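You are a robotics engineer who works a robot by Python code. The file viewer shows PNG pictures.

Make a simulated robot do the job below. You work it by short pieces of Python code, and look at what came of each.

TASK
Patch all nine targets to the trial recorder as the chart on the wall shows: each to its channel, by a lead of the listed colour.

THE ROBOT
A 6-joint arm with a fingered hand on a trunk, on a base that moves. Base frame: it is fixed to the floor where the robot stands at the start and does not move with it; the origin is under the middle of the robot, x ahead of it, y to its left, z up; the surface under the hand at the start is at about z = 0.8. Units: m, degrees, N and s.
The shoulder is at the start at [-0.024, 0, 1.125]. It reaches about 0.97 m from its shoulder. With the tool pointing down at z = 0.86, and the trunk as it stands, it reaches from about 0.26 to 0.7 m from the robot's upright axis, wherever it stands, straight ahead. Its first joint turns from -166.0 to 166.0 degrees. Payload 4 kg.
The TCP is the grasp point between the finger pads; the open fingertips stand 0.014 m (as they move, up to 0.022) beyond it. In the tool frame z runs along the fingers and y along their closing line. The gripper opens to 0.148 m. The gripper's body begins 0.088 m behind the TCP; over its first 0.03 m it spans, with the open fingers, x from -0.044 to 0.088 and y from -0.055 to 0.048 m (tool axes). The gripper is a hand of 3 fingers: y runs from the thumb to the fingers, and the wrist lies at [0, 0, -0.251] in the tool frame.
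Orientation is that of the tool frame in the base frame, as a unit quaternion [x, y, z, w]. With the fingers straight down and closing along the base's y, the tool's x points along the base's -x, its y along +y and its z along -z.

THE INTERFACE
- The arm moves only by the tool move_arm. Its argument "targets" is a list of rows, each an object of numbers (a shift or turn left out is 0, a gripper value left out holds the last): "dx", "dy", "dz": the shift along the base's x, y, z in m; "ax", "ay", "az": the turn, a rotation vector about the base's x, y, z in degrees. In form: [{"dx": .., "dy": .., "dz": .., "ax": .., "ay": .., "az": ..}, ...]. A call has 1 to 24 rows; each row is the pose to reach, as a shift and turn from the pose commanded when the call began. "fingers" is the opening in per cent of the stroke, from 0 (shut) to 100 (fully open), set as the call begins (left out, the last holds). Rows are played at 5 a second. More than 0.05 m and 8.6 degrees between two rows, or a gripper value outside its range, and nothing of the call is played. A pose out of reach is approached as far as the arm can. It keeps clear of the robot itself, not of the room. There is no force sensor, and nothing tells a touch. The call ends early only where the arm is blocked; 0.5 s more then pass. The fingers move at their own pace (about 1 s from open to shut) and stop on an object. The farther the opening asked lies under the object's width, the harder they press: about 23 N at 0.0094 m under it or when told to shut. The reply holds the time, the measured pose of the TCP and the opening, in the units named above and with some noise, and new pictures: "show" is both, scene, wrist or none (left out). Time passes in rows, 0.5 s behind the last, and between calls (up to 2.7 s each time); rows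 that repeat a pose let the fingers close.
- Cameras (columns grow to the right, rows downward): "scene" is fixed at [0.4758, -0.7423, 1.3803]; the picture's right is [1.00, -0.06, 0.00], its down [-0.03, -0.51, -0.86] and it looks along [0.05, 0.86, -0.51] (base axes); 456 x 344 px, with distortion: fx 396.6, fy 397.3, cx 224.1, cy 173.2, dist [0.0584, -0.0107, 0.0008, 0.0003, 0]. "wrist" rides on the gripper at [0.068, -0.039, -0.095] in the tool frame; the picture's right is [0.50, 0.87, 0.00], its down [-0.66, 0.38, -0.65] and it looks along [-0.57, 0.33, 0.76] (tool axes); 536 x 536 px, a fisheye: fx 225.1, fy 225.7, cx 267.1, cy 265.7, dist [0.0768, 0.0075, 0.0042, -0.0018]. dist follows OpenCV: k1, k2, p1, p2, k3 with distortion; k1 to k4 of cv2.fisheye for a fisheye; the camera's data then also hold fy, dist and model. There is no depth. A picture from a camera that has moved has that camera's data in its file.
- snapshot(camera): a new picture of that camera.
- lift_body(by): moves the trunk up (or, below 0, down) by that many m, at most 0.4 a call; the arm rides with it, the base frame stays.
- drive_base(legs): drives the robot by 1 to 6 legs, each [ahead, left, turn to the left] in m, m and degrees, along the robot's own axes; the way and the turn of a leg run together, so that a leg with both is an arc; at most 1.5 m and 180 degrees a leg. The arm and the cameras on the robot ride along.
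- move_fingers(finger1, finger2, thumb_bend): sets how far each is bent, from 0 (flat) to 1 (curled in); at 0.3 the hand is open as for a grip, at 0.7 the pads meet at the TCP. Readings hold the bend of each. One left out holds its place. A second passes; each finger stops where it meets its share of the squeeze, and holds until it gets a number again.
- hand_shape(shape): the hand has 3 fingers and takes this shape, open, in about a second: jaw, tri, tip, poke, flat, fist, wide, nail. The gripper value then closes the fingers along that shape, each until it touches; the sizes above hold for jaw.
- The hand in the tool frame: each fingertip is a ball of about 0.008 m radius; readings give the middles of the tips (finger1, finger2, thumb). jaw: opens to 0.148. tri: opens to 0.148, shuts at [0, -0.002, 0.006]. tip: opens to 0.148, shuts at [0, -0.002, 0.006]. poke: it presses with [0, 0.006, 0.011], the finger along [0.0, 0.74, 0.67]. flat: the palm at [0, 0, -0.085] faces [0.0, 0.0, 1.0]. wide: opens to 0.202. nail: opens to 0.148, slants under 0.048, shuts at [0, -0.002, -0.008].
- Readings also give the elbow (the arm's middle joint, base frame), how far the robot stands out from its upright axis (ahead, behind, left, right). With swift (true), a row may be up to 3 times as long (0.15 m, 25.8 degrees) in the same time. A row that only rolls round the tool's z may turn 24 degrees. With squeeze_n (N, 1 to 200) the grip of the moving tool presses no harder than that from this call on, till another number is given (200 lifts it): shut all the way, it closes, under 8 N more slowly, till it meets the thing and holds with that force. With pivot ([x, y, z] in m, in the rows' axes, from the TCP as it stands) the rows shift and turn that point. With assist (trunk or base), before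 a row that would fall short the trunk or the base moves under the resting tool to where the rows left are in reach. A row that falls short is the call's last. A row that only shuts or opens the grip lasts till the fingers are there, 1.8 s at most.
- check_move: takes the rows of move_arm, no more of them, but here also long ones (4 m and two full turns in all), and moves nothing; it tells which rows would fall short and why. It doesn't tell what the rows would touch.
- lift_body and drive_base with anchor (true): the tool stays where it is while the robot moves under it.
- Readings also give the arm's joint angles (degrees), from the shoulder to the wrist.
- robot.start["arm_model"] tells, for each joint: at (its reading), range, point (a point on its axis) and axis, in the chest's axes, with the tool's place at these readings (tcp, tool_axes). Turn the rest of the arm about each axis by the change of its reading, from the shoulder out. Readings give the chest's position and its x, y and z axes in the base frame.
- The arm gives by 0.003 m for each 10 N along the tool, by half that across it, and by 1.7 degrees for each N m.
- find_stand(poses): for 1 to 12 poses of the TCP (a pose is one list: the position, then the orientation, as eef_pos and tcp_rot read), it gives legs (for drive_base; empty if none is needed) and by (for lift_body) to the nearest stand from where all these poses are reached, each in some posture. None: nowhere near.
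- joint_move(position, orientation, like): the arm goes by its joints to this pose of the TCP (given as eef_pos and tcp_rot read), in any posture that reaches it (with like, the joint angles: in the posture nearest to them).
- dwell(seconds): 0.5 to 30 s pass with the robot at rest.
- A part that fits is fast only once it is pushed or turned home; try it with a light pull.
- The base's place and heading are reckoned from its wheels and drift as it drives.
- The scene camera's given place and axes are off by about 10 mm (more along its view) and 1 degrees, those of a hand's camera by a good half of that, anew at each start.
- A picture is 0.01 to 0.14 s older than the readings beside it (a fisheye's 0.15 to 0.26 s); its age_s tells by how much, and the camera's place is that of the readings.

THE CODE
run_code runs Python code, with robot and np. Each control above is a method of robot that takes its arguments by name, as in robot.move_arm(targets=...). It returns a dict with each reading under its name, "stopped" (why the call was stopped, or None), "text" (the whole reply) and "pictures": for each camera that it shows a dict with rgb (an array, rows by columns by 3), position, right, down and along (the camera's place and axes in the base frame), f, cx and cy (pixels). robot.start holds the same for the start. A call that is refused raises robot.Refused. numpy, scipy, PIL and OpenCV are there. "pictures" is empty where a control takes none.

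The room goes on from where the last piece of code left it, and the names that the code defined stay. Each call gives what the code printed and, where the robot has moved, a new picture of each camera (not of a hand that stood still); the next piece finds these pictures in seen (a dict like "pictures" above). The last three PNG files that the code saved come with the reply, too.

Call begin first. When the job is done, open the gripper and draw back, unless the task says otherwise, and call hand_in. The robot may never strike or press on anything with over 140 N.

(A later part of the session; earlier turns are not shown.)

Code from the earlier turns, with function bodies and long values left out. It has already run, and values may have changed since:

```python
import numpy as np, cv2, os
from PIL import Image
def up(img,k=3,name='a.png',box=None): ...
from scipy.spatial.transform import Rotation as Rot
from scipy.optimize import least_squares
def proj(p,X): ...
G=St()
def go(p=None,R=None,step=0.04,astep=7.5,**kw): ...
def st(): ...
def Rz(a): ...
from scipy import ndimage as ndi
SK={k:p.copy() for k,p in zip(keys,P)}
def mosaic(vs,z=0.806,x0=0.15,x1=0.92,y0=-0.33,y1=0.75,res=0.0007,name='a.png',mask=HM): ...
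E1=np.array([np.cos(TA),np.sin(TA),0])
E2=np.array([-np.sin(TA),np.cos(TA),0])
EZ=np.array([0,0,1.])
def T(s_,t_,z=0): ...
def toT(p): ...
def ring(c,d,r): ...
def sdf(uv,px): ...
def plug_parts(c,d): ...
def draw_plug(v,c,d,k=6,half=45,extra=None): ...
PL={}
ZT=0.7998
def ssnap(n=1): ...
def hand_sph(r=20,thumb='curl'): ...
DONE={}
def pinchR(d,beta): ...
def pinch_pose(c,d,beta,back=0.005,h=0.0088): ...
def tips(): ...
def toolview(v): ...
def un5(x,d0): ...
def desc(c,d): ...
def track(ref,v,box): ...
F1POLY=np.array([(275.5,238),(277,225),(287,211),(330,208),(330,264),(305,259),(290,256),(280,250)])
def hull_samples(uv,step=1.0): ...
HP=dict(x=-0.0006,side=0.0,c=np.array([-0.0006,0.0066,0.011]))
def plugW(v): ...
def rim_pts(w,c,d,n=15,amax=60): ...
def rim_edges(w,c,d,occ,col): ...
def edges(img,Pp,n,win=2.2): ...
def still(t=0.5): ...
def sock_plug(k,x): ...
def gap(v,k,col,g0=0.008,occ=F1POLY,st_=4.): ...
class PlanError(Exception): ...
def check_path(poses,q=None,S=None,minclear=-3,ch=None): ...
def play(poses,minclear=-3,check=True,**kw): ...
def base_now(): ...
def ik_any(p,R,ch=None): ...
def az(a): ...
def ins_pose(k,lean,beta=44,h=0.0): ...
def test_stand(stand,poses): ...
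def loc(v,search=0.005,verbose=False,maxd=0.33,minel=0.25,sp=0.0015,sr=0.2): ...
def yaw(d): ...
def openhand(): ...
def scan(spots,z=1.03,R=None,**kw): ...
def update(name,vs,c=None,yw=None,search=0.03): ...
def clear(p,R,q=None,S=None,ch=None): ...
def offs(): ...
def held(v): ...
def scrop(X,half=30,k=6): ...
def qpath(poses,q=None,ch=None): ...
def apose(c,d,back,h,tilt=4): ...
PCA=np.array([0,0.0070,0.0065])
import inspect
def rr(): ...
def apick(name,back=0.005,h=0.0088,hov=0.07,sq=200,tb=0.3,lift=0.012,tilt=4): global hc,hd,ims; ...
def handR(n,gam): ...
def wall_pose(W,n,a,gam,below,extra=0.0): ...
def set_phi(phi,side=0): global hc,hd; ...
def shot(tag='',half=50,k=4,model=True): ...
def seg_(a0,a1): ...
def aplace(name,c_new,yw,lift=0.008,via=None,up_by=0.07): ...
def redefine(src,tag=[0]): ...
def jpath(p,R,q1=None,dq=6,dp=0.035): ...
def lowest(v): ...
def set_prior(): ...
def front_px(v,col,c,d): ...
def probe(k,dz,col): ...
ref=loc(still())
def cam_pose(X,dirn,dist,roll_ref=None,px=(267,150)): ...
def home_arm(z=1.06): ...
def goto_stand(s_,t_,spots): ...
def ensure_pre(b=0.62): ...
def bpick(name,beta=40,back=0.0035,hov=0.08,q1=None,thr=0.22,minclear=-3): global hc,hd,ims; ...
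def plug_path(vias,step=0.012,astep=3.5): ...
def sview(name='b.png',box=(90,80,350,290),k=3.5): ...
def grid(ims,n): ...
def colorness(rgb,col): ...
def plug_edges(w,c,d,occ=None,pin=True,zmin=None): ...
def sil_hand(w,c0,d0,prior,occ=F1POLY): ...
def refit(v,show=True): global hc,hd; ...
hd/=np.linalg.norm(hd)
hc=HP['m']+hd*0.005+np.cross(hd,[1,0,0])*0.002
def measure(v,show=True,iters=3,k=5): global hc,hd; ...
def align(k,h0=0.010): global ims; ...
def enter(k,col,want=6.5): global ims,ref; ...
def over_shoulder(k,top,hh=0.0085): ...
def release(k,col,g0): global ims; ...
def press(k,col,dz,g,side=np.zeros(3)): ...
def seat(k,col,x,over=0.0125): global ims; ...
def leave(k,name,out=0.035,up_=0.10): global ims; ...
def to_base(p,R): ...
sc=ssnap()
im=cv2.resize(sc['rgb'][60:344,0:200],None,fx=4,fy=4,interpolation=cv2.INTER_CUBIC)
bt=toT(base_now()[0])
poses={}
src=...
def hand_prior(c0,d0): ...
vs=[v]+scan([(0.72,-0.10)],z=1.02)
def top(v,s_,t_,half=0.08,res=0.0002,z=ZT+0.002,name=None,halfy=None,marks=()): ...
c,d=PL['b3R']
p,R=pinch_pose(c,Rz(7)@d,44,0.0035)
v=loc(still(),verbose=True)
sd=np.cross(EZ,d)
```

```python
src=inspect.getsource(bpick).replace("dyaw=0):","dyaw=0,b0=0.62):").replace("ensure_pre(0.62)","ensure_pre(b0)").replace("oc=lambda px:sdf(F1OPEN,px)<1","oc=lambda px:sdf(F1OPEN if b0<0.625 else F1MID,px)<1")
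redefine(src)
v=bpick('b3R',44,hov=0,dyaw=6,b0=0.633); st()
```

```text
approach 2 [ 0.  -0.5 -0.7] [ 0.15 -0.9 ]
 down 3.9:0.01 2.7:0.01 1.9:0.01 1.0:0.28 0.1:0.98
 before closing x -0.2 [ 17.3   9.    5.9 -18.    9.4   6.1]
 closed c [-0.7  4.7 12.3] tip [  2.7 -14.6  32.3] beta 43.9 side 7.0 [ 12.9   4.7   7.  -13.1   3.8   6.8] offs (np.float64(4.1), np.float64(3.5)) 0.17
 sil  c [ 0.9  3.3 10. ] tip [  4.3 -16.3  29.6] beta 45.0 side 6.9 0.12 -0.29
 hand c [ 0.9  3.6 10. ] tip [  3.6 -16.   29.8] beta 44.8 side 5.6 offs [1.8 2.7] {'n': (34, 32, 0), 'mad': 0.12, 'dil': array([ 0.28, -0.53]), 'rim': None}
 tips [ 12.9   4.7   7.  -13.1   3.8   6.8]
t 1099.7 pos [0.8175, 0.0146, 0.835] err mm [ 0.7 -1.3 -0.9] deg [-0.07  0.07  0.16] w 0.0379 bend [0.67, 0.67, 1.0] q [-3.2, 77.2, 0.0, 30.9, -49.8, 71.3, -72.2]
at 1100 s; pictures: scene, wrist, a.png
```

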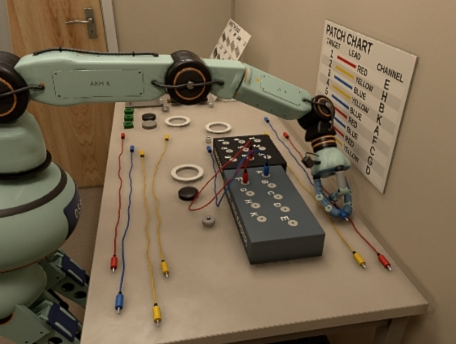

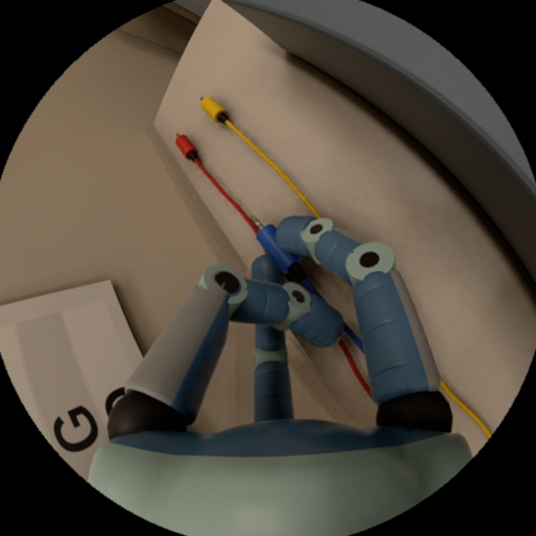

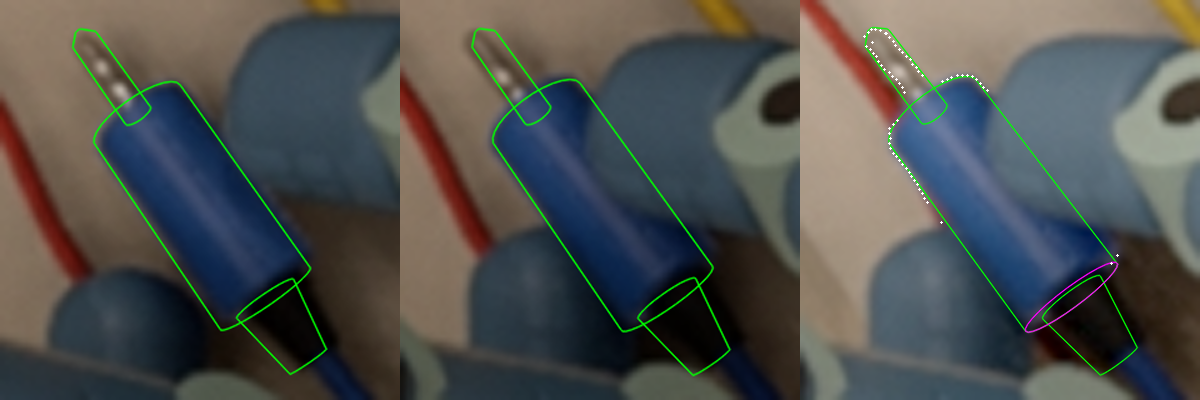

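```python
def boot_edges(w,c,d,occ):
    img=w['rgb'].astype(np.float32); U={k:proj(w,X) for k,X in plug_parts(c,d).items()}
    Pb,nb=hull_samples(U['boot']); a=proj(w,c+d*0.001)[0]-proj(w,c)[0]; a/=np.linalg.norm(a)
    k=(sdf(U['barrel'],Pb)>2.5)&(abs(nb@a)<0.45)&(sdf(occ,Pb)>2)
    if k.sum()==0: return np.zeros((0,2)),np.zeros(0)
    E,cn,o=edges(img,Pb[k],nb[k],2.0); g=img.max(2); mp=lambda P_: ndi.map_coordinates(g,P_[:,::-1].T,order=1)
    kk=(cn>22)&(abs(o)<2.4)&(mp(E-nb[k]*1.8)<mp(E+nb[k]*1.8)*0.6)
    return E[kk],np.minimum(cn[kk]/60,1)
def fit2(w,c0,d0,prior,occ=F1POLY,pin=True,iters=3,full=False,col=None):
    x=np.r_[c0,0,0,0,0,0]
    for it in range(iters):
        Eb,wb,Ep,wp=plug_edges(w,*un5(x,d0),occ,pin); Eo,wo=boot_edges(w,*un5(x,d0),occ)
        Er,ok=rim_edges(w,*un5(x,d0),occ,col) if col else (np.zeros((15,2)),np.zeros(15,bool))
        def f(x):
            c,d=un5(x,d0); Pp=plug_parts(c,d); U,N=rim_pts(w,c,d)
            r=np.r_[(sdf(proj(w,Pp['barrel']),Eb)-x[5])*wb,(sdf(proj(w,Pp['pin']),Ep)-x[6])*wp if len(Ep) else [],(sdf(proj(w,Pp['boot']),Eo)-x[7])*wo if len(Eo) else [],(((Er-U)*N).sum(1)+0.3)[ok]]/0.3
            r=np.sign(r)*np.sqrt(np.log1p(r*r))
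            return np.r_[r,prior(c,d),x[5]/0.3,x[6]/0.3,x[7]/0.25]
        so=least_squares(f,x,x_scale=[1e-3]*3+[0.05,0.05,1,1,1]); x=so.x
    c,d=un5(x,d0); Pp=plug_parts(c,d); rb=sdf(proj(w,Pp['barrel']),Eb)-x[5]; U,N=rim_pts(w,c,d)
    info=dict(n=(len(Eb),len(Ep),len(Eo),int(ok.sum())),mad=float(round(np.median(abs(rb)),2)),dil=np.round(x[5:],2),rim=float(round(np.median(((Er-U)*N).sum(1)[ok]),2)) if ok.any() else None)
    if full: info['E']=np.vstack([Eb,Ep,Eo,Er[ok]])
    return c,d,info
def first_fit(v,beta):
    HP['ss']=4.; HP['beta']=beta; refit(v); HP['beta']=None; HP['side']=float(np.degrees(np.arcsin(hd[0]))); HP['ss']=1.5; HP['c']=hc.copy()
ims=[]; go(G.p+[0,0,0.015]-E1*0.02+E2*0.01,step=0.006); v=still(); first_fit(v,44); up(grid(ims,1),1.5,'a.png')
```

```text
sil  c [ 0.6  3.3 10.4] tip [  4.2 -16.2  30.2] beta 44.5 side 7.4 0.13 -0.57
 hand c [ 0.9  4.1 10.8] tip [  2.7 -16.   30.2] beta 46.1 side 3.6 offs [2.7 2.8] {'n': (39, 32, 22, 0), 'mad': 0.09, 'dil': array([0.4 , 0.03, 0.54]), 'rim': None}
at 1102 s; pictures: scene, wrist, a.png
```

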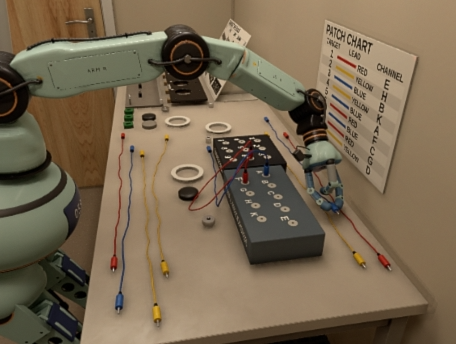

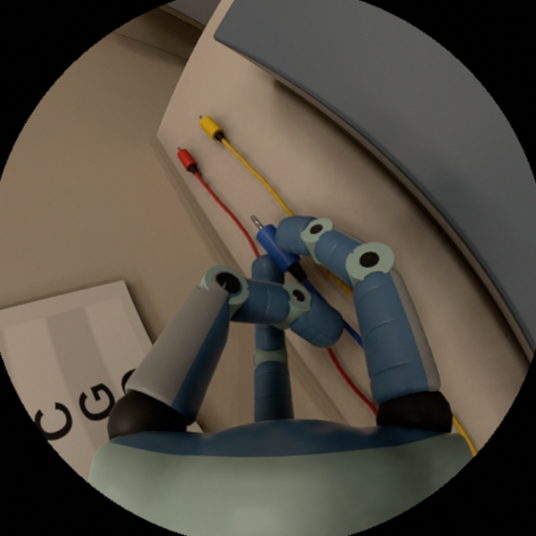

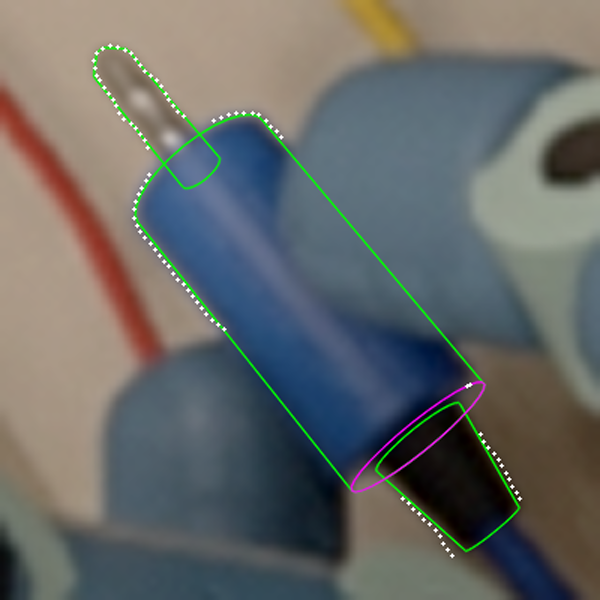

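```python
zt=SK['B'][2]; ims=[]
P=plug_path([(T(0.775,-0.075,ZT+0.06),30,-88),(T(0.75,-0.05,ZT+0.095),80,-92),(T(0.69,-0.03,zt+0.035),90,-88),(SK['B']+[0,0,0.025],90,-85)]); print(check_path(P)); play(P)
v=align('B'); up(grid(ims,2),1.2,'a.png')
```

```text
(array([  23.0598,   51.3799,   72.5232,   44.9519,   78.2694, -141.4301]), (19, 'rec', 4, 1))
 sil  c [ 1.1  3.4 10.2] tip [  3.9 -17.9  28.3] beta 49.7 side 5.6 0.14 -0.93
 hand c [ 0.8  4.  11.6] tip [  2.  -16.8  30.3] beta 48.1 side 2.6 offs [3.3 3.4] {'n': (26, 33, 21, 0), 'mad': 0.24, 'dil': array([-0.04, -0.38,  0.38]), 'rim': None}
 servo B err [ -0.8   2.  -13.9] tilt 2.4 10 0.48 c [ 0.8  4.  11.6] tip [  2.1 -16.9  30.3] beta 48.2 side 2.7 ((28, 32, 20, 0), 0.35, None)
 servo B err [-0.  -0.1  0.2] tilt 0.8 7 0.21 c [ 0.8  4.1 11.4] tip [  2.  -16.8  30. ] beta 48.3 side 2.5 ((42, 33, 24, 0), 0.15, None)
 servo B err [ 0.   0.1 -6.8] tilt 0.7 7 0.27 c [ 0.8  4.1 11.4] tip [  2.1 -16.9  29.8] beta 48.7 side 2.7 ((42, 33, 24, 0), 0.18, None)
 servo B err [ 0.2  0.8 -0.6] tilt 1.5 5 0.13 c [ 0.8  4.1 11.2] tip [  2.4 -17.2  29.3] beta 49.7 side 3.2 ((38, 34, 25, 0), 0.12, None)
 servo B err [ 0.1 -0.6  0.4] tilt 1.0 8 0.29 c [ 0.8  4.2 11.3] tip [  2.3 -17.   29.5] beta 49.3 side 3.0 ((43, 34, 25, 0), 0.1, None)
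 servo B err [ 0.  -0.6  0.4] tilt 0.9 8 0.25 c [ 0.8  4.2 11.3] tip [  2.3 -17.   29.5] beta 49.2 side 2.9 ((35, 34, 25, 0), 0.14, None)
at 1117 s; pictures: scene, wrist, a.png
```

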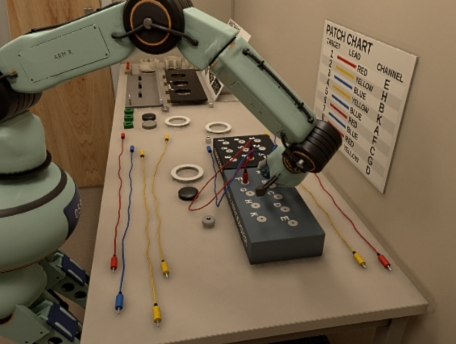

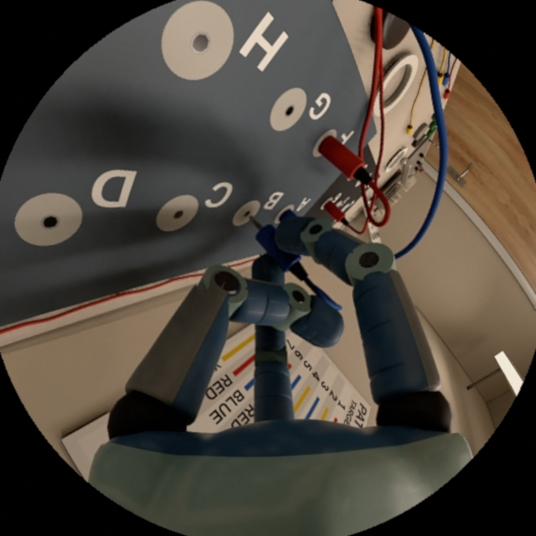

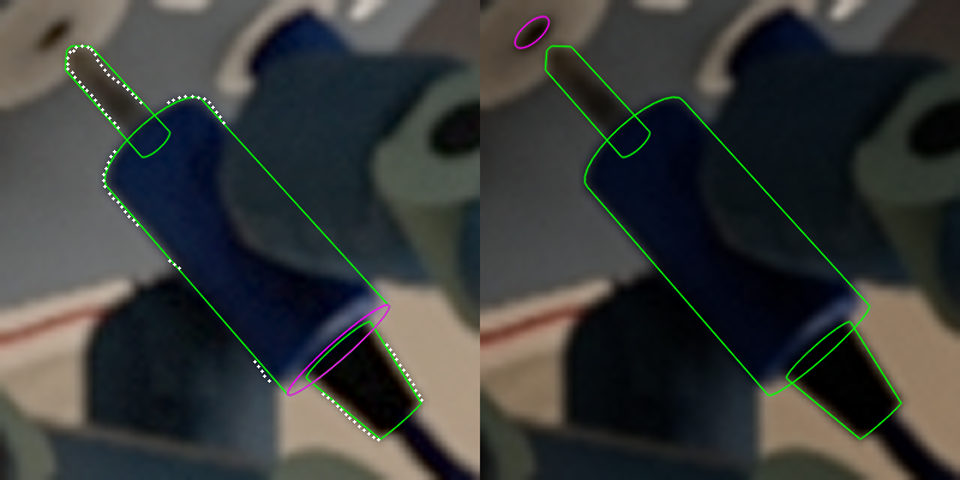

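```python
src=inspect.getsource(enter).replace("if dep>want or lag>3.8: break","if dep>want or lag>3.6 or (lag>2.3 and dep-prev<0.35): break\n        prev=dep").replace("ims=[]; ref=","prev=-9; ims=[]; ref=").replace("return dep>4","return dep>3.3")
redefine(src)
def finish(k,name):
    col=name[0]
    if not enter(k,col): print('entry not sure'); return False
    Image.open('a.png').save('b.png')
    x,e=release(k,col,0.014-G.dep*1e-3)
    if x[0]>0.0112 or np.degrees(np.hypot(*x[1:3]))>12 or e>0.25: print('standing not sure'); return False
    h=seat(k,col,x)
    if h[-1]>0.002: print('not home'); return False
    leave(k,name); return k in DONE
print(finish('B','b3R'))
```

```text
tip [-0.1 -0.4  1.6] lag -0.0 across -0.0 depth -1.5 8 0.3
  tip [-0.   0.1  0.1] lag -0.1 across -0.1 depth -0.1 8 0.3
  tip [-0.2 -0.  -1.4] lag -0.1 across -0.2 depth 1.5 9 0.4
  tip [-0.3 -0.2 -2.5] lag 0.2 across -0.3 depth 2.3 9 0.5
  tip [-0.3 -0.6 -3.7] lag 0.7 across -0.2 depth 3.1 9 0.4
  tip [-0.3 -0.  -4.7] lag 0.9 across -0.3 depth 3.7 9 0.5
  tip [-0.3 -0.4 -6.8] lag 1.0 across -0.3 depth 5.9 8 0.3
  tip [-0.1 -0.3 -7.4] lag 1.2 across -0.4 depth 6.2 6 0.2
  tip [-0.  -0.9 -8.5] lag 1.7 across -0.2 depth 6.7 8 0.4
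 held gap 6.7 [-1.4 -1.3] 0.13
 free gap 6.4 [-1.7 -2.3] 0.16
  shoulder err [-0.9  3.5 21.8] 6
  shoulder err [-0.3 -0.4 -0.2] 7
  closed, tips [1.2 0.4 9.4] [ 8.   2.8  7.2 -8.7  3.3  6.7]
  gap 5.7 [-0.  1.] 0.07 tips [0.4 0.1 9.6] sep 16 8
  gap 5.1 [-0.  1.] 0.08 tips [1.2 0.3 9.8] sep 17 9
  gap 4.4 [1. 1.] 0.07 tips [-0.2  1.7  9.2] sep 17 9
  gap 1.4 [-0.  1.] 0.06 tips [0.9 0.6 8.1] sep 17 8
  gap 0.9 [0. 0.] 0.05 tips [-0.5  1.8  8.3] sep 16 8
  gap 0.8 [0. 1.] 0.05 tips [0.4 0.1 4.8] sep 18 8
 free gap 0.2 [-1.6 -6.9] 0.08
True
at 1146 s; pictures: scene, wrist, b.png, a.png, c.png
```

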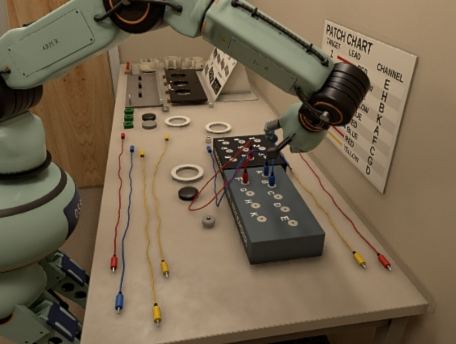

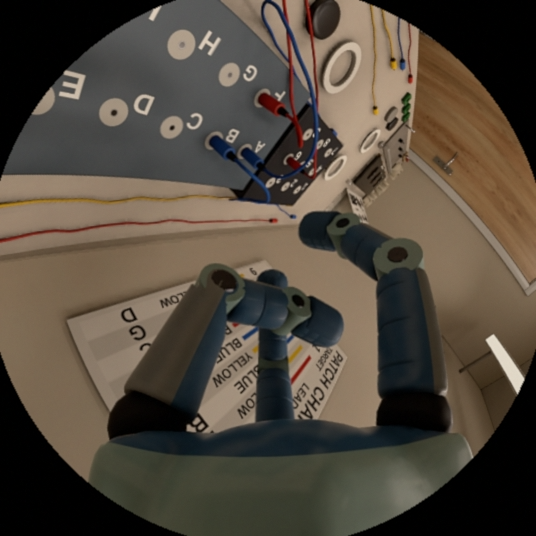

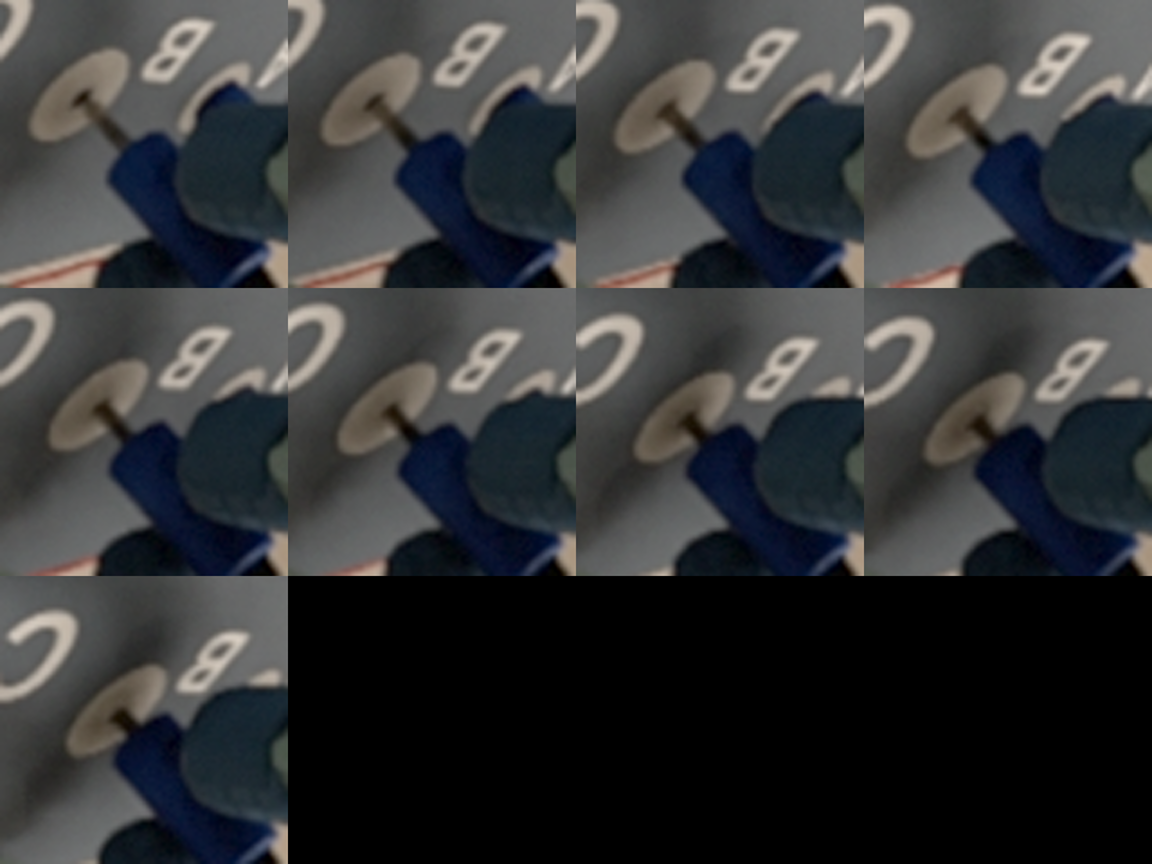

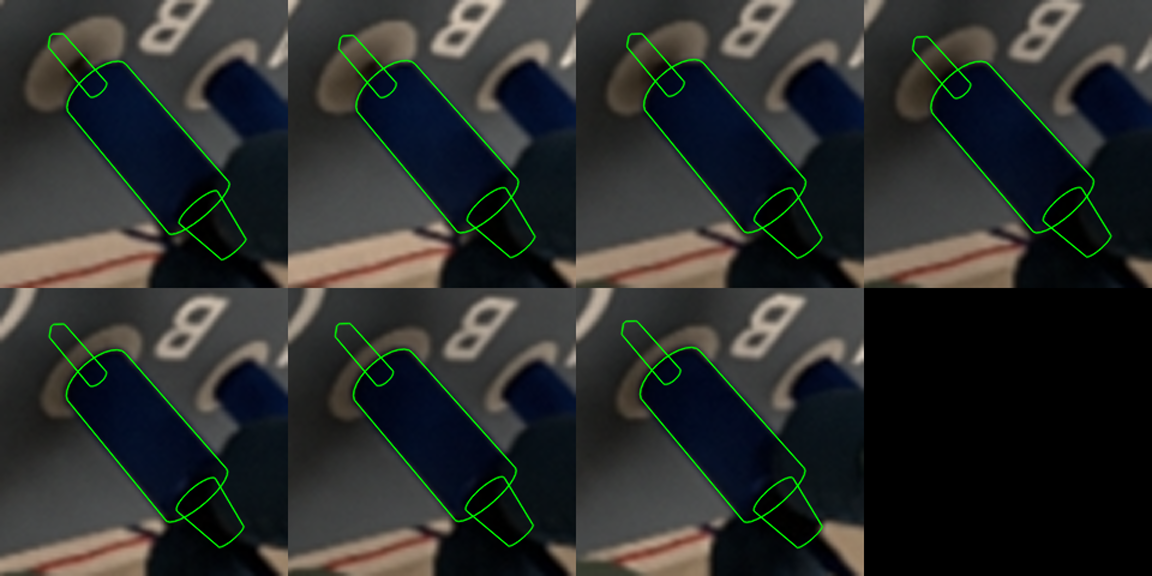

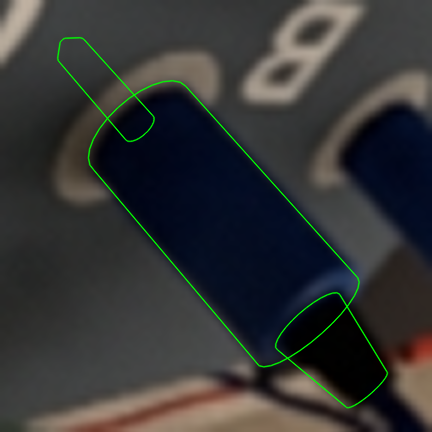

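```python
src=inspect.getsource(finish).replace("    Image.open('a.png').save('b.png')\n","").replace("leave(k,name); return k in DONE","import os; leave(k,name); os.remove('a.png'); return k in DONE"); redefine(src)
src=inspect.getsource(seat).replace("if len(hist)>2 and hist[-1]<0.002","if len(hist)>2 and G.p[2]-zend<0.0115 and hist[-1]<0.002"); redefine(src)
v=goto_stand(0.115,0.32,[(0.60,0.30),(0.64,0.28)])
openhand(); vs=[v]+scan([(0.70,0.45),(0.50,0.42),(0.50,0.15),(0.70,0.15)],z=1.04)
for n in ('b3L','y3L','r3L','b2L','y2L','y1L','b1L'): update(n,vs,search=0.05)
mosaic(vs,0.806,0.2,0.9,-0.1,0.75,0.0008,'a.png')
```

```text
drove None [ 0.1136  0.3146 -0.0006] -0.18162270236745362 [0.0246, 0.3189, 1.1319]
loc 9'98'87'75'54'4 [0.1 3.2 1.2] [0.29 0.2  0.19] 0.1
loc 9'98'87'7'65'54'42'21'1 [ 1.2 -3.8 -0.1] [ 0.17  0.07 -0.09] 0.11
W [-2.9  5.7 -0.1] 0.28
b3L [0.7503 0.6133] st [0.8187 0.5186] 95.0 0.09
y3L [0.7139 0.5115] st [0.7703 0.4219] 98.4 0.12
r3L [0.7796 0.5056] st [0.8348 0.4081] 96.8 0.1
b2L [0.5088 0.4127] st [0.5548 0.3485] 98.8 0.09
y2L [0.3674 0.5082] st [0.4259 0.4603] 93.7 0.12
y1L [0.2979 0.3926] st [0.343  0.3539] 98.3 0.11
b1L not seen
at 1165 s; pictures: scene, wrist, a.png
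```

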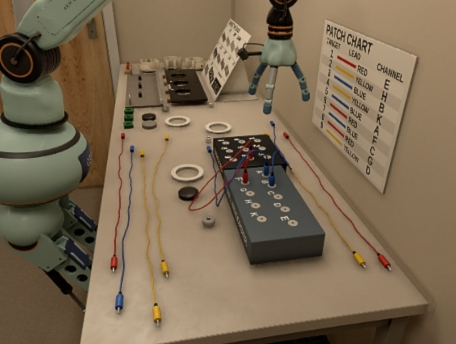

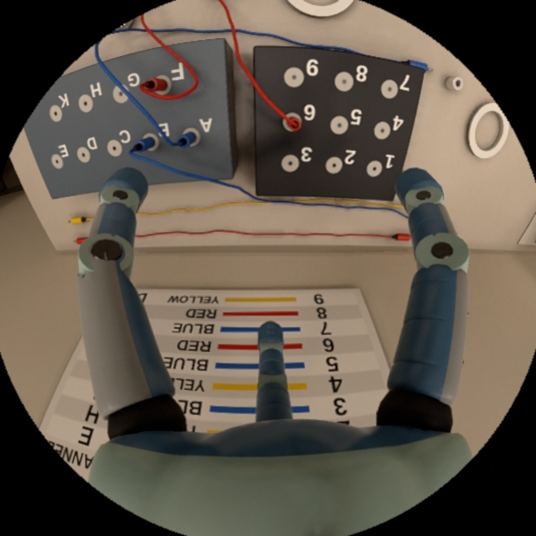

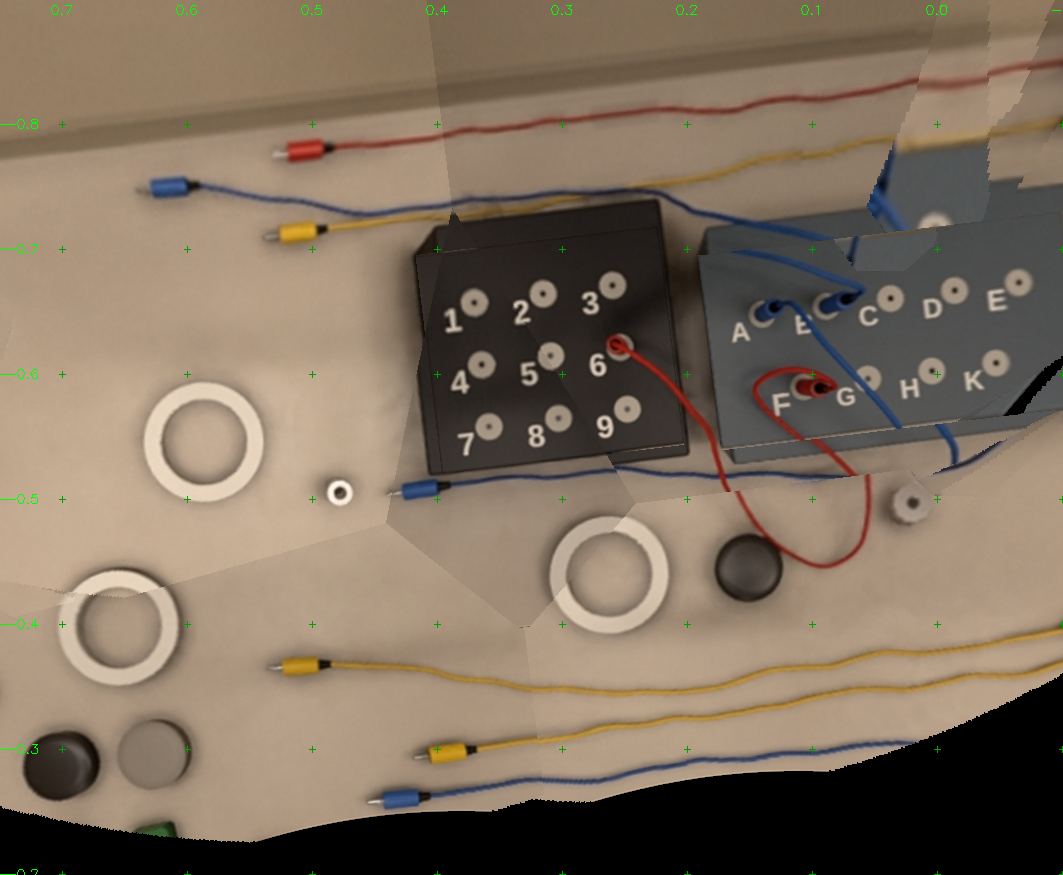

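```python
G.dyaw=0
def apose(c,d,back,h,tilt=4):
    R=pinchR(-(Rz(G.dyaw)@d),90-tilt); return np.r_[(c-d*back)[:2],ZT+h]-R@PCA,R
c,d=PL['b3L']; G.cur='b3L'
for dy in (-8,-12):
  for tl in (-30,-40):
    G.dyaw=dy; p,R=apose(c,d,0.002,0.0092,tl); q,e=ik_any(p,R); print(dy,tl,np.round(q),round(e,4),clear(p,R,q,hand_sph(26,'curl')))
for s_,t_,a in ((0.71,0.50,84),(0.72,0.51,80)):
    G.dyaw=0; p,R=apose(T(s_,t_),az(a),0.002,0.0092,-35); q,e=ik_any(p,R); print(np.round(q),round(e,4),clear(p,R,q,hand_sph(26,'curl')))
    p,R=pinch_pose(T(s_,t_),az(a),43,0.0035); q,e=ik_any(p,R); print(np.round(q),round(e,4),clear(p,R,q,hand_sph(23,'curl')))
```

```text
-8 -30 [ -5.  77.  29.  32.  63. -89.] 0.0 {'wall': (-3, 14), 'table': (22, 7), 'y3L': (42, 23), 'r3L': (43, 23)}
-8 -40 [  -2.   77.   33.   45.   62. -100.] 0.0 {'wall': (-2, 14), 'table': (15, 24), 'y3L': (32, 22), 'r3L': (32, 22)}
-12 -30 [ -5.  73.  37.  33.  57. -88.] 0.0 {'wall': (-2, 14), 'table': (22, 7), 'y3L': (40, 23), 'r3L': (45, 23)}
-12 -40 [  -2.   73.   41.   48.   56. -101.] 0.0 {'wall': (0, 14), 'table': (15, 24), 'y3L': (29, 22), 'r3L': (36, 22)}
[  -2.   57.   76.   50.   47. -119.] 0.0 {'c4': (17, 8), 'table': (20, 24), 'tar': (48, 43), 'c3': (53, 43)}
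[ 0. 60. 75. 64. 54. 49.] 0.0 {'table': (7, 7), 'y3L': (13, 4), 'c4': (17, 15), 'tar': (52, 37)}
[  -3.   57.   76.   52.   44. -117.] 0.0 {'table': (20, 24), 'c4': (23, 6), 'y3L': (51, 24), 'c3': (53, 43)}
[-1. 59. 76. 67. 51. 50.] 0.0 {'table': (7, 7), 'c4': (14, 14), 'y3L': (14, 4), 'tar': (59, 39)}
at 1165 s; pictures: none, as the robot has not moved
```

```python
src=inspect.getsource(apick).replace("thr=0.22):","thr=0.22,b0=0.6,q1=None):").replace("if hov: go(p+[0,0,hov],R)","ensure_pre(b0) if tb>0.9 else None\n    if hov: play(jpath(p+[0,0,hov],R,q1))").replace("finger1=0.58,finger2=0.58","finger1=b0,finger2=b0").replace("fit_table(v,col,c,d)\n","fit_table(v,col,c,d,lambda px:sdf(F1MID,px)<1)\n").replace("up(grid(ims,3),1,'a.png')","up(grid([ims[0],ims[-2],ims[-1]],3),0.7,'a.png')")
redefine(src)
G.dyaw=-12; v=apick('b3L',back=0.002,h=0.009,lift=0.005,tilt=-38,tb=1.0,b0=0.63,hov=0.09); G.dyaw=0; st()
```

```text
fit [0.7494 0.6124 0.8063] 94.9 [ 0.12 -0.42] 1
 at [ 0.6  0.5 -2.3] [ 0.15 -0.24] [ 18.7  11.    6.8 -17.7   9.9   6.3]
   0.63 [ 18.7  11.    6.8 -17.7   9.9   6.3]
   0.66 [ 13.3   6.8   5.8 -12.7   7.1   5.4]
 closed c [1.8 4.1 9.6] tip [ 5.5 25.9 26.8] beta -51.8 side 7.6 [ 12.2   5.    7.2 -11.5   5.3   7. ] offs (np.float64(-2.7), np.float64(0.9))
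 lifted [ 11.8   5.    6.8 -11.8   4.1   6.7]
t 1182.7 pos [0.7554, 0.5928, 0.8144] err mm [ 0.7 -0.1 -0.3] deg [0.05 0.22 0.01] w 0.0372 bend [0.67, 0.67, 1.0] q [-3.1, 71.7, 0.0, 42.4, 45.2, 55.2, -98.3]
at 1183 s; pictures: scene, wrist, a.png
```

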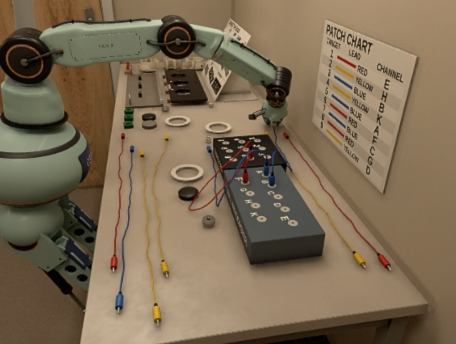

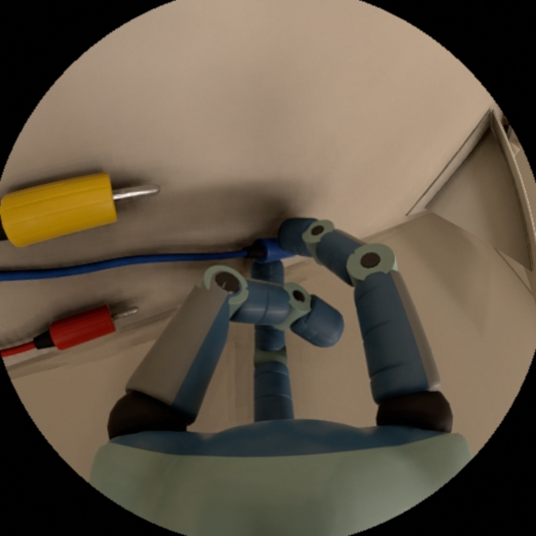

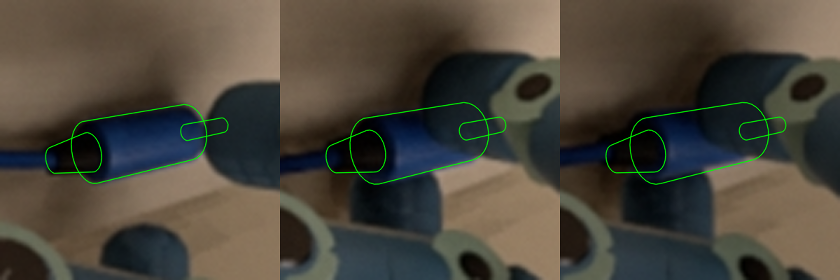

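```python
go(G.p+[0,0,0.028]-E1*0.01-E2*0.008,step=0.006)
aplace('b3L',T(0.715,0.50),91,lift=0.012,via=-E1*0.08-E2*0.008,up_by=0.09)
v=still(2); update('b3L',[v],search=0.04); update('y3L',[v],search=0.04)
c,d=PL['b3L']; p,R=pinch_pose(c,d,43,0.0035); q,e=ik_any(p,R); print(np.round(q),round(e,4),clear(p,R,q,hand_sph(23,'curl')))
```

```text
b3L [0.6516 0.5845] st [0.7172 0.5018] 101.7 0.09
y3L not seen
[ 0. 65. 61. 54. 65. 52.] 0.0 {'table': (7, 7), 'y3L': (14, 4), 'c4': (30, 16), 'wall': (53, 43)}
at 1197 s; pictures: scene, wrist
```

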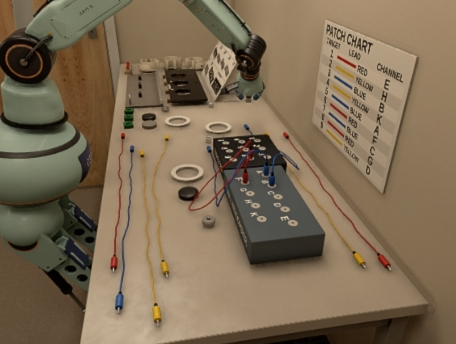

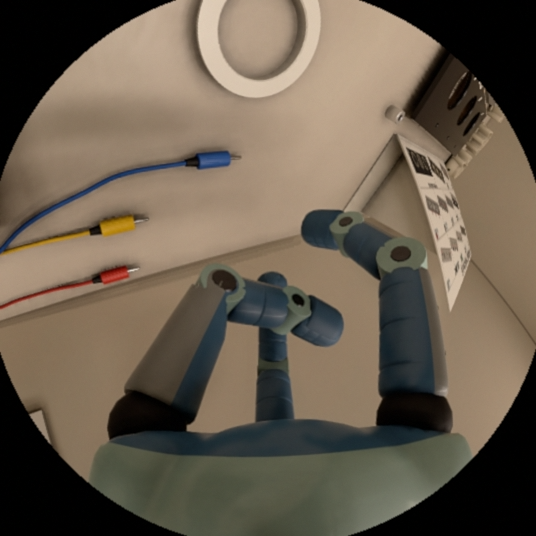

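```python
src=inspect.getsource(bpick).replace("up(grid(ims,3),1,'a.png')","up(grid(ims,3),0.75,'a.png')"); redefine(src)
go(G.p+[0,0,0.04]); v=bpick('b3L',43); st()
```

```text
approach 2 [-0.1 -1.1  0. ] [0.14 0.01]
 down 2.7:0.03 2.0:0.01 1.0:0.02 -0.0:0.30 -0.9:1.21
 before closing x -0.5 [ 15.4   9.3   6.2 -15.4   9.2   6.3]
 closed c [-0.6  6.3 11.3] tip [  1.  -12.8  31.7] beta 42.9 side 3.4 [ 13.3   7.3   8.5 -14.5   7.    6.4] offs (np.float64(2.0), np.float64(3.4)) 0.19
 sil  c [ 0.5  6.9 10.2] tip [  1.7 -10.6  32. ] beta 38.6 side 2.4 0.2 -0.32
 hand c [1.4 6.7 8.4] tip [  4.8 -12.   28.9] beta 42.3 side 6.9 offs [-1.2  2.3] {'n': (28, 13, 12, 0), 'mad': 0.45, 'dil': array([ 0.25, -0.18,  0.22]), 'rim': None}
 tips [ 13.1   9.2   8.4 -12.3   9.    6.7]
t 1219.2 pos [0.6584, 0.5758, 0.833] err mm [ 0.5 -0.1 -0.4] deg [ 0.06 -0.01 -0.23] w 0.0374 bend [0.65, 0.65, 1.0] q [0.2, 62.3, 0.0, 65.1, 55.3, 62.9, 52.6]
at 1219 s; pictures: scene, wrist, a.png
```

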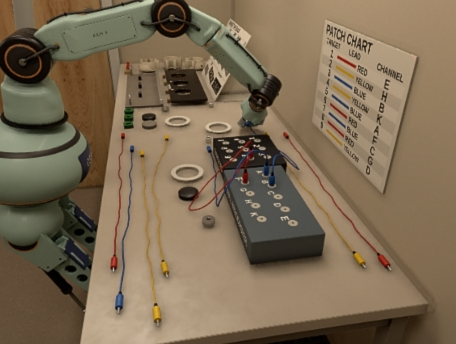

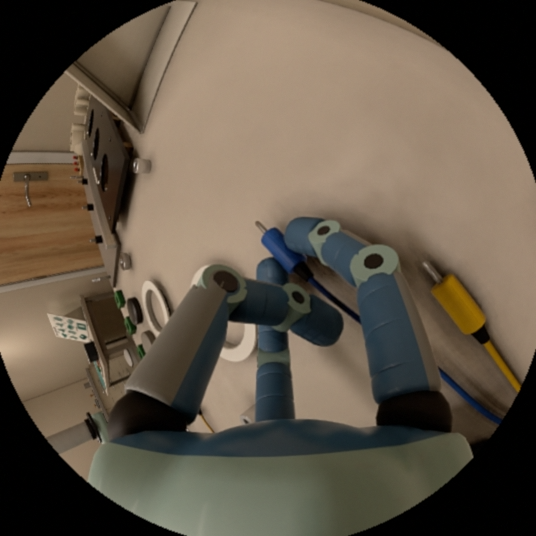

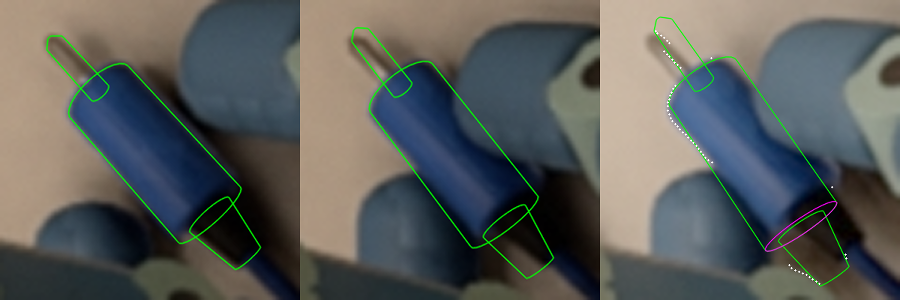

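```python
def edge_search(w,c,d,occ=F1POLY,amax=16):
    """best in-picture turn and shift of the model's outline; returns the 3D pose that gives it"""
    img=cv2.GaussianBlur(w['rgb'].astype(np.float32),(0,0),0.6); U={k:proj(w,X) for k,X in plug_parts(c,d).items()}; Ps=[];Ns=[]
    u0=proj(w,c)[0]; ax_=proj(w,c+d*0.001)[0]-u0; sc_=np.linalg.norm(ax_); ax_/=sc_
    for k in U:
        P_,N_=hull_samples(U[k],1.5); ok=np.ones(len(P_),bool)
        for j in U:
            if j!=k: ok&=sdf(U[j],P_)>1.5
        if k=='boot': ok&=abs(N_@ax_)<0.5
        Ps.append(P_[ok]); Ns.append(N_[ok])
    P_=np.vstack(Ps); N_=np.vstack(Ns); Y,X=np.mgrid[0:536,0:536]
    if not hasattr(G,'occm') or G.occp is not occ:
        G.occm=np.ones((536,536),np.float32); cv2.fillPoly(G.occm,[np.round(occ).astype(np.int32)],0); G.occp=occ
    cn=colorness(w['rgb'],HP['col']).astype(np.float32); inner=proj(w,np.array([c+d*s_ for s_ in np.linspace(-0.011,0.011,8)]))
    sh=np.array([(i,j) for i in np.arange(-7,7.1,1.) for j in np.arange(-7,7.1,1.)]); best=(-1,)
    rm=lambda im,Q: cv2.remap(im,Q[...,0].astype(np.float32),Q[...,1].astype(np.float32),cv2.INTER_LINEAR)
    for a in np.arange(-amax,amax+0.1,1.5):
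        Ra=Rz(a)[:2,:2]; Q=((P_-u0)@Ra.T+u0)[None]+sh[:,None]; Nn=N_@Ra.T
        g=np.minimum(np.linalg.norm(rm(img,Q+Nn*0.9)-rm(img,Q-Nn*0.9),axis=2),35); m=rm(G.occm,Q)
        sc=(g*m+12*(1-m)).mean(1)*(0.3+rm(cn,((inner-u0)@Ra.T+u0)[None]+sh[:,None]).mean(1)); i=sc.argmax()
        if sc[i]>best[0]: best=(sc[i],Ra,sh[i])
    _,Ra,s2=best; S=np.array([-0.02,0,0.028]); Tg=(proj(w,c+S[:,None]*d)-u0)@Ra.T+u0+s2; pr=hand_prior(c,d)
    def f(x):
        c1,d1=un5(x,d); return np.r_[(proj(w,c1+S[:,None]*d1)-Tg).ravel()/0.5,pr(c1,d1)]
    x=least_squares(f,np.r_[c,0,0],x_scale=[1e-3]*3+[0.05,0.05]).x
    return un5(x,d)+(best[0],)
def refit(v,show=True):
    global hc,hd
    w=toolview(v); hc,hd,sc=edge_search(w,hc,hd)
    if held(v)<0.4: up(v['rgb'],2,'b.png'); raise PlanError('plug not in the hand')
    info=measure(v,show,iters=4); print(' hand',desc(hc,hd),'offs',np.array(offs()),'score %.0f'%sc,info)
HP['side']=0; ims=[]; v=still(); first_fit(v,43); up(grid(ims,1),1,'a.png')
```

```text
hand c [ 1.   7.9 11.2] tip [ -0.4 -11.2  31.6] beta 43.1 side -2.9 offs [1.6 3.4] score 32 {'n': (32, 28, 21, 0), 'mad': 0.11, 'dil': array([ 0.48, -0.04,  0.53]), 'rim': None}
at 1220 s; pictures: scene, wrist, a.png
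```

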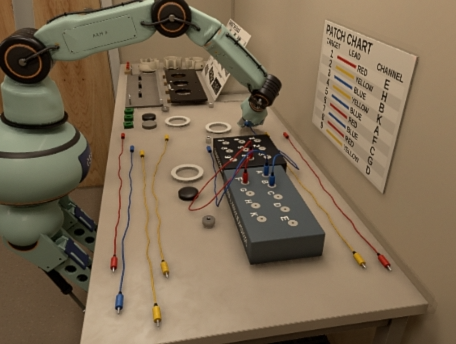

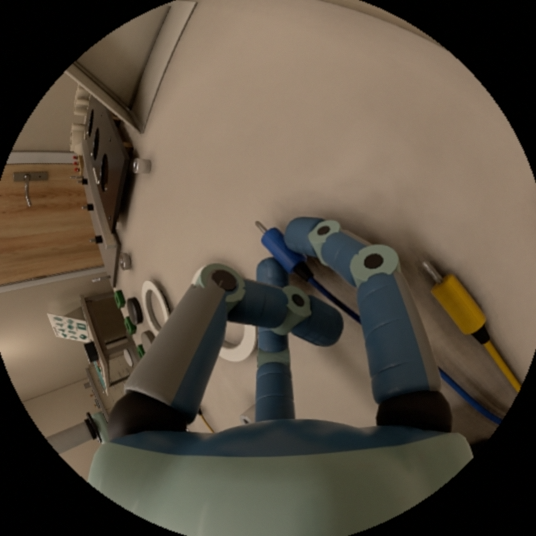

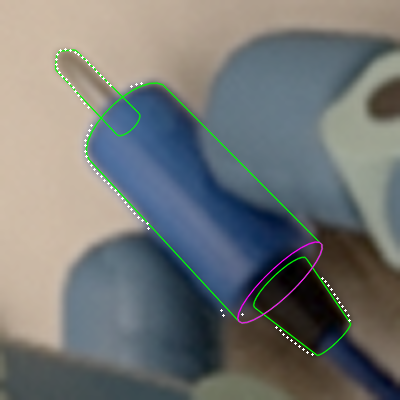

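```python
def servo(k,h,n=3,tol=0.0006,rot=True,off=np.zeros(3),show=False):
    for i in range(n+1):
        v=loc(still()); info=measure(v,show=False)
        tip,dw=plugW(v); e=SK[k]+off+[0,0,h]-tip; ang=np.degrees(np.arccos(-dw[2]))
        print(' servo',np.round(e*1e3,1),'tilt %.1f'%ang,len(v['loc']),round(v.get('locres',0),1),'tip',np.round((hc+hd*0.028)*1e3,1),info['n'],info['mad'])
        if len(v['loc'])<3: print('  few marks')
        if i==n or (np.linalg.norm(e[:2])<tol and abs(e[2])<0.001 and (ang<2 or not rot)): break
        Rr=Rot.from_rotvec(np.cross(dw,-EZ)).as_matrix() if rot and ang>1.5 else np.eye(3)
        ct=G.p+G.R@(hc+hd*0.028); Rn=Rr@G.R
        go(ct+e*(1 if np.linalg.norm(e)>0.002 else 0.8)-Rn@(hc+hd*0.028),Rn,step=0.008,astep=3,minclear=G.mc)
    G.serr=e; return v
G.mc=-3
def align(k,h0=0.010):
    global ims
    ims=[]; v=loc(still()); refit(v,show=False); servo(k,h0,n=1,tol=0.0015); v=servo(k,0.003,n=4,rot=False)
    up(draw_plug(v,v['Rt']@hc+v['tcp'],v['Rt']@hd,k=5,half=45,extra=[ring(SK[k],EZ,0.0022)]),1,'a.png'); return v
zt=SK['3'][2]; ims=[]
P=plug_path([(T(0.725,0.47,ZT+0.04),30,90),(T(0.74,0.40,ZT+0.085),80,88),(T(0.745,0.30,ZT+0.10),90,84),(T(0.72,0.21,zt+0.035),90,78),(SK['3']+[0,0,0.025],90,76)]); print(check_path(P)); play(P)
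v=align('3')
```

```text
(array([ -3.4031,  54.0527,  65.959 , -44.6182,  72.1556, 130.5166]), (21, 'wall', 43, 31))
 hand c [ 1.   7.9 11.1] tip [ -0.2 -14.1  28.5] beta 51.7 side -2.4 offs [2.1 3.1] score 25 {'n': (20, 32, 22, 0), 'mad': 0.26, 'dil': array([ 0.44, -0.2 ,  0.24]), 'rim': None}
 servo [  0.8  -4.4 -14.8] tilt 6.0 15 0.2 tip [ -0.9 -13.7  29.9] (17, 33, 23, 0) 0.19
 servo [0.6 0.2 0.3] tilt 0.7 12 0.3 tip [ -1.1 -13.6  29.9] (32, 31, 23, 0) 0.28
code132:4: RuntimeWarning: invalid value encountered in arccos
  tip,dw=plugW(v); e=SK[k]+off+[0,0,h]-tip; ang=np.degrees(np.arccos(-dw[2]))
 servo [ 0.6  0.3 -6.8] tilt nan 12 0.3 tip [ -1.1 -13.6  29.9] (30, 31, 23, 0) 0.23
 servo [-0.3  0.2 -0.1] tilt 0.8 12 0.3 tip [ -1.2 -13.6  29.9] (41, 30, 22, 0) 0.11
at 1233 s; pictures: scene, wrist, a.png
```

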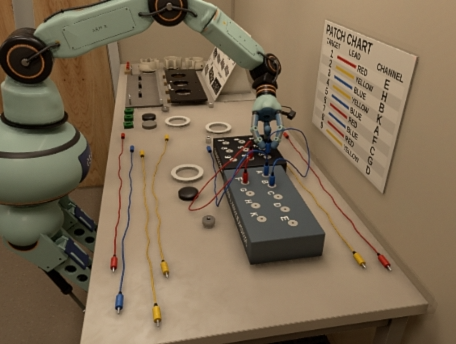

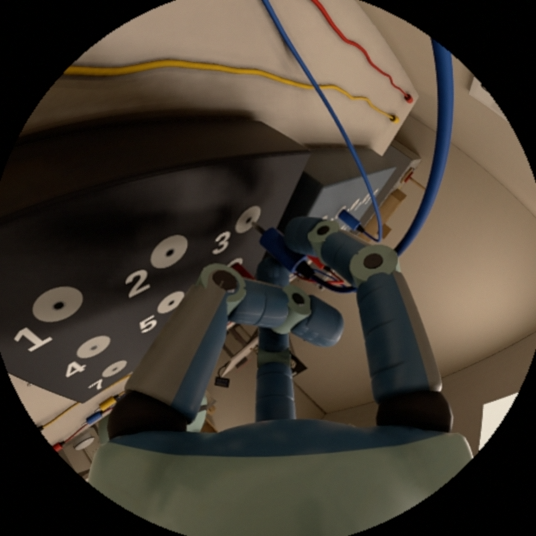

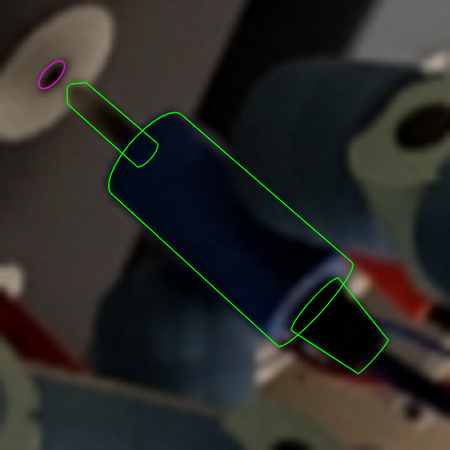

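```python
redefine(inspect.getsource(servo).replace("np.arccos(-dw[2])","np.arccos(min(1,-dw[2]))"))
print(finish('3','b3L'))
```

```text
tip [ 0.3 -0.3  1.5] lag 0.1 across 0.0 depth -1.6 10 0.1
  tip [ 0.3  0.3 -0.1] lag -0.1 across -0.2 depth 0.2 10 0.1
  tip [ 0.4  0.3 -1.1] lag -0.2 across 0.0 depth 1.2 10 0.1
  tip [ 0.3  0.4 -2.6] lag 0.7 across 0.2 depth 2.0 10 0.1
  tip [ 0.2  0.6 -3.5] lag 1.1 across 0.3 depth 2.4 10 0.3
  tip [ 0.2  0.8 -5. ] lag 2.5 across 0.6 depth 2.4 8 0.1
BLOCKED
entry not sure
False
at 1240 s; pictures: scene, wrist, a.png
```

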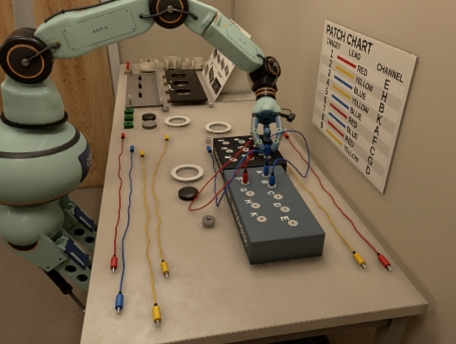

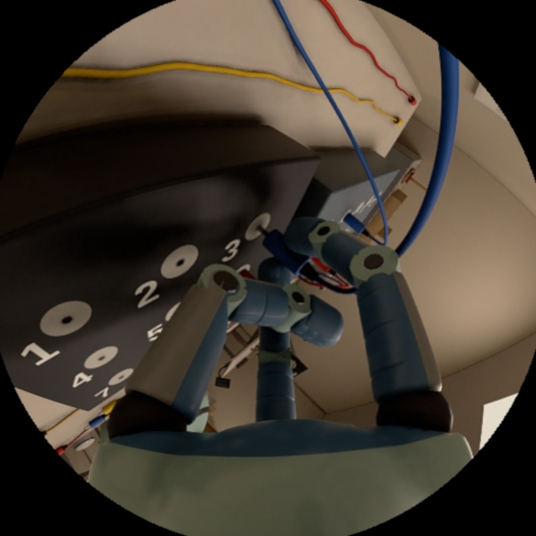

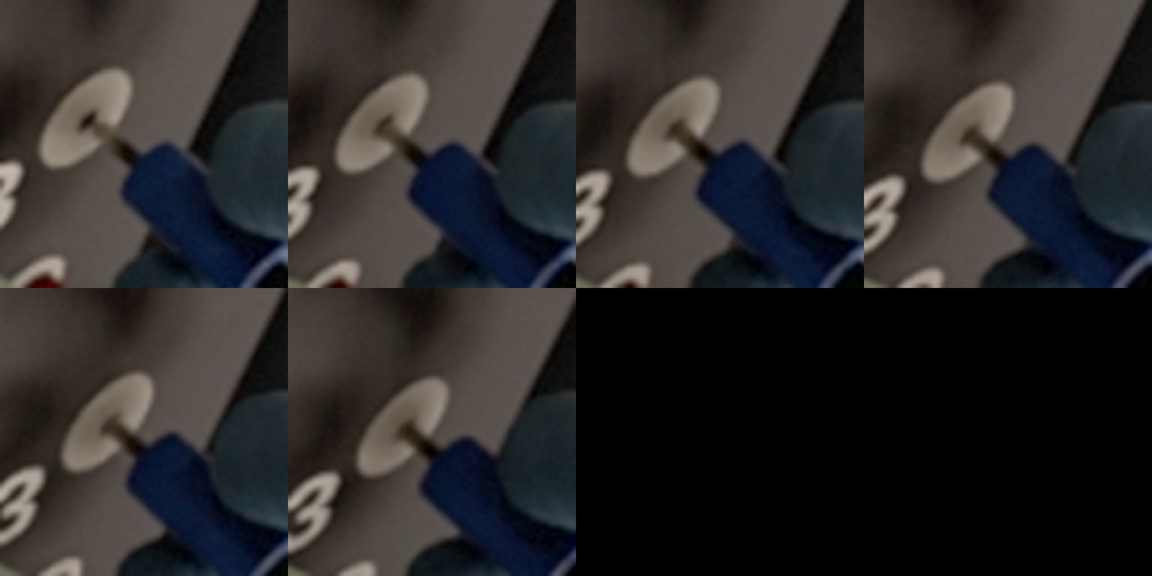

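```python
v=loc(still()); x,e=gap(v,'3','b',0.0115); print(np.round(x[0]*1e3,1),np.round(np.degrees(x[1:3]),1),e,np.round(tips()[:2].ravel()*1e3,1),'knuckle',track(ref,v,(312,222,334,240)))
hc0,hd0=hc.copy(),hd.copy(); ims=[draw_plug(v,*sock_plug('3',x),k=5,half=40)]; refit(v); tip,dw=plugW(v); print(np.round((tip-SK['3'])*1e3,1),np.round(dw,3))
ims.append(scrop(SK['3']+[0,0,0.02],half=14)); up(grid(ims,3),1,'a.png')
```

```text
10.6 [0.3 0.3] 0.15962822888845274 [ 13.3   8.7   8.7 -13.6   9.7   6.8] knuckle [0.69 0.49]
 hand c [ 0.9  9.9 11.8] tip [-2.7 -9.5 31.6] beta 44.5 side -7.3 offs [3.3 2.2] score 30 {'n': (40, 29, 22, 0), 'mad': 0.11, 'dil': array([ 0.93, -0.01,  0.5 ]), 'rim': None}
[-1.9 -3.  -3.1] [-0.076 -0.074 -0.994]
at 1241 s; pictures: scene, wrist, a.png
```

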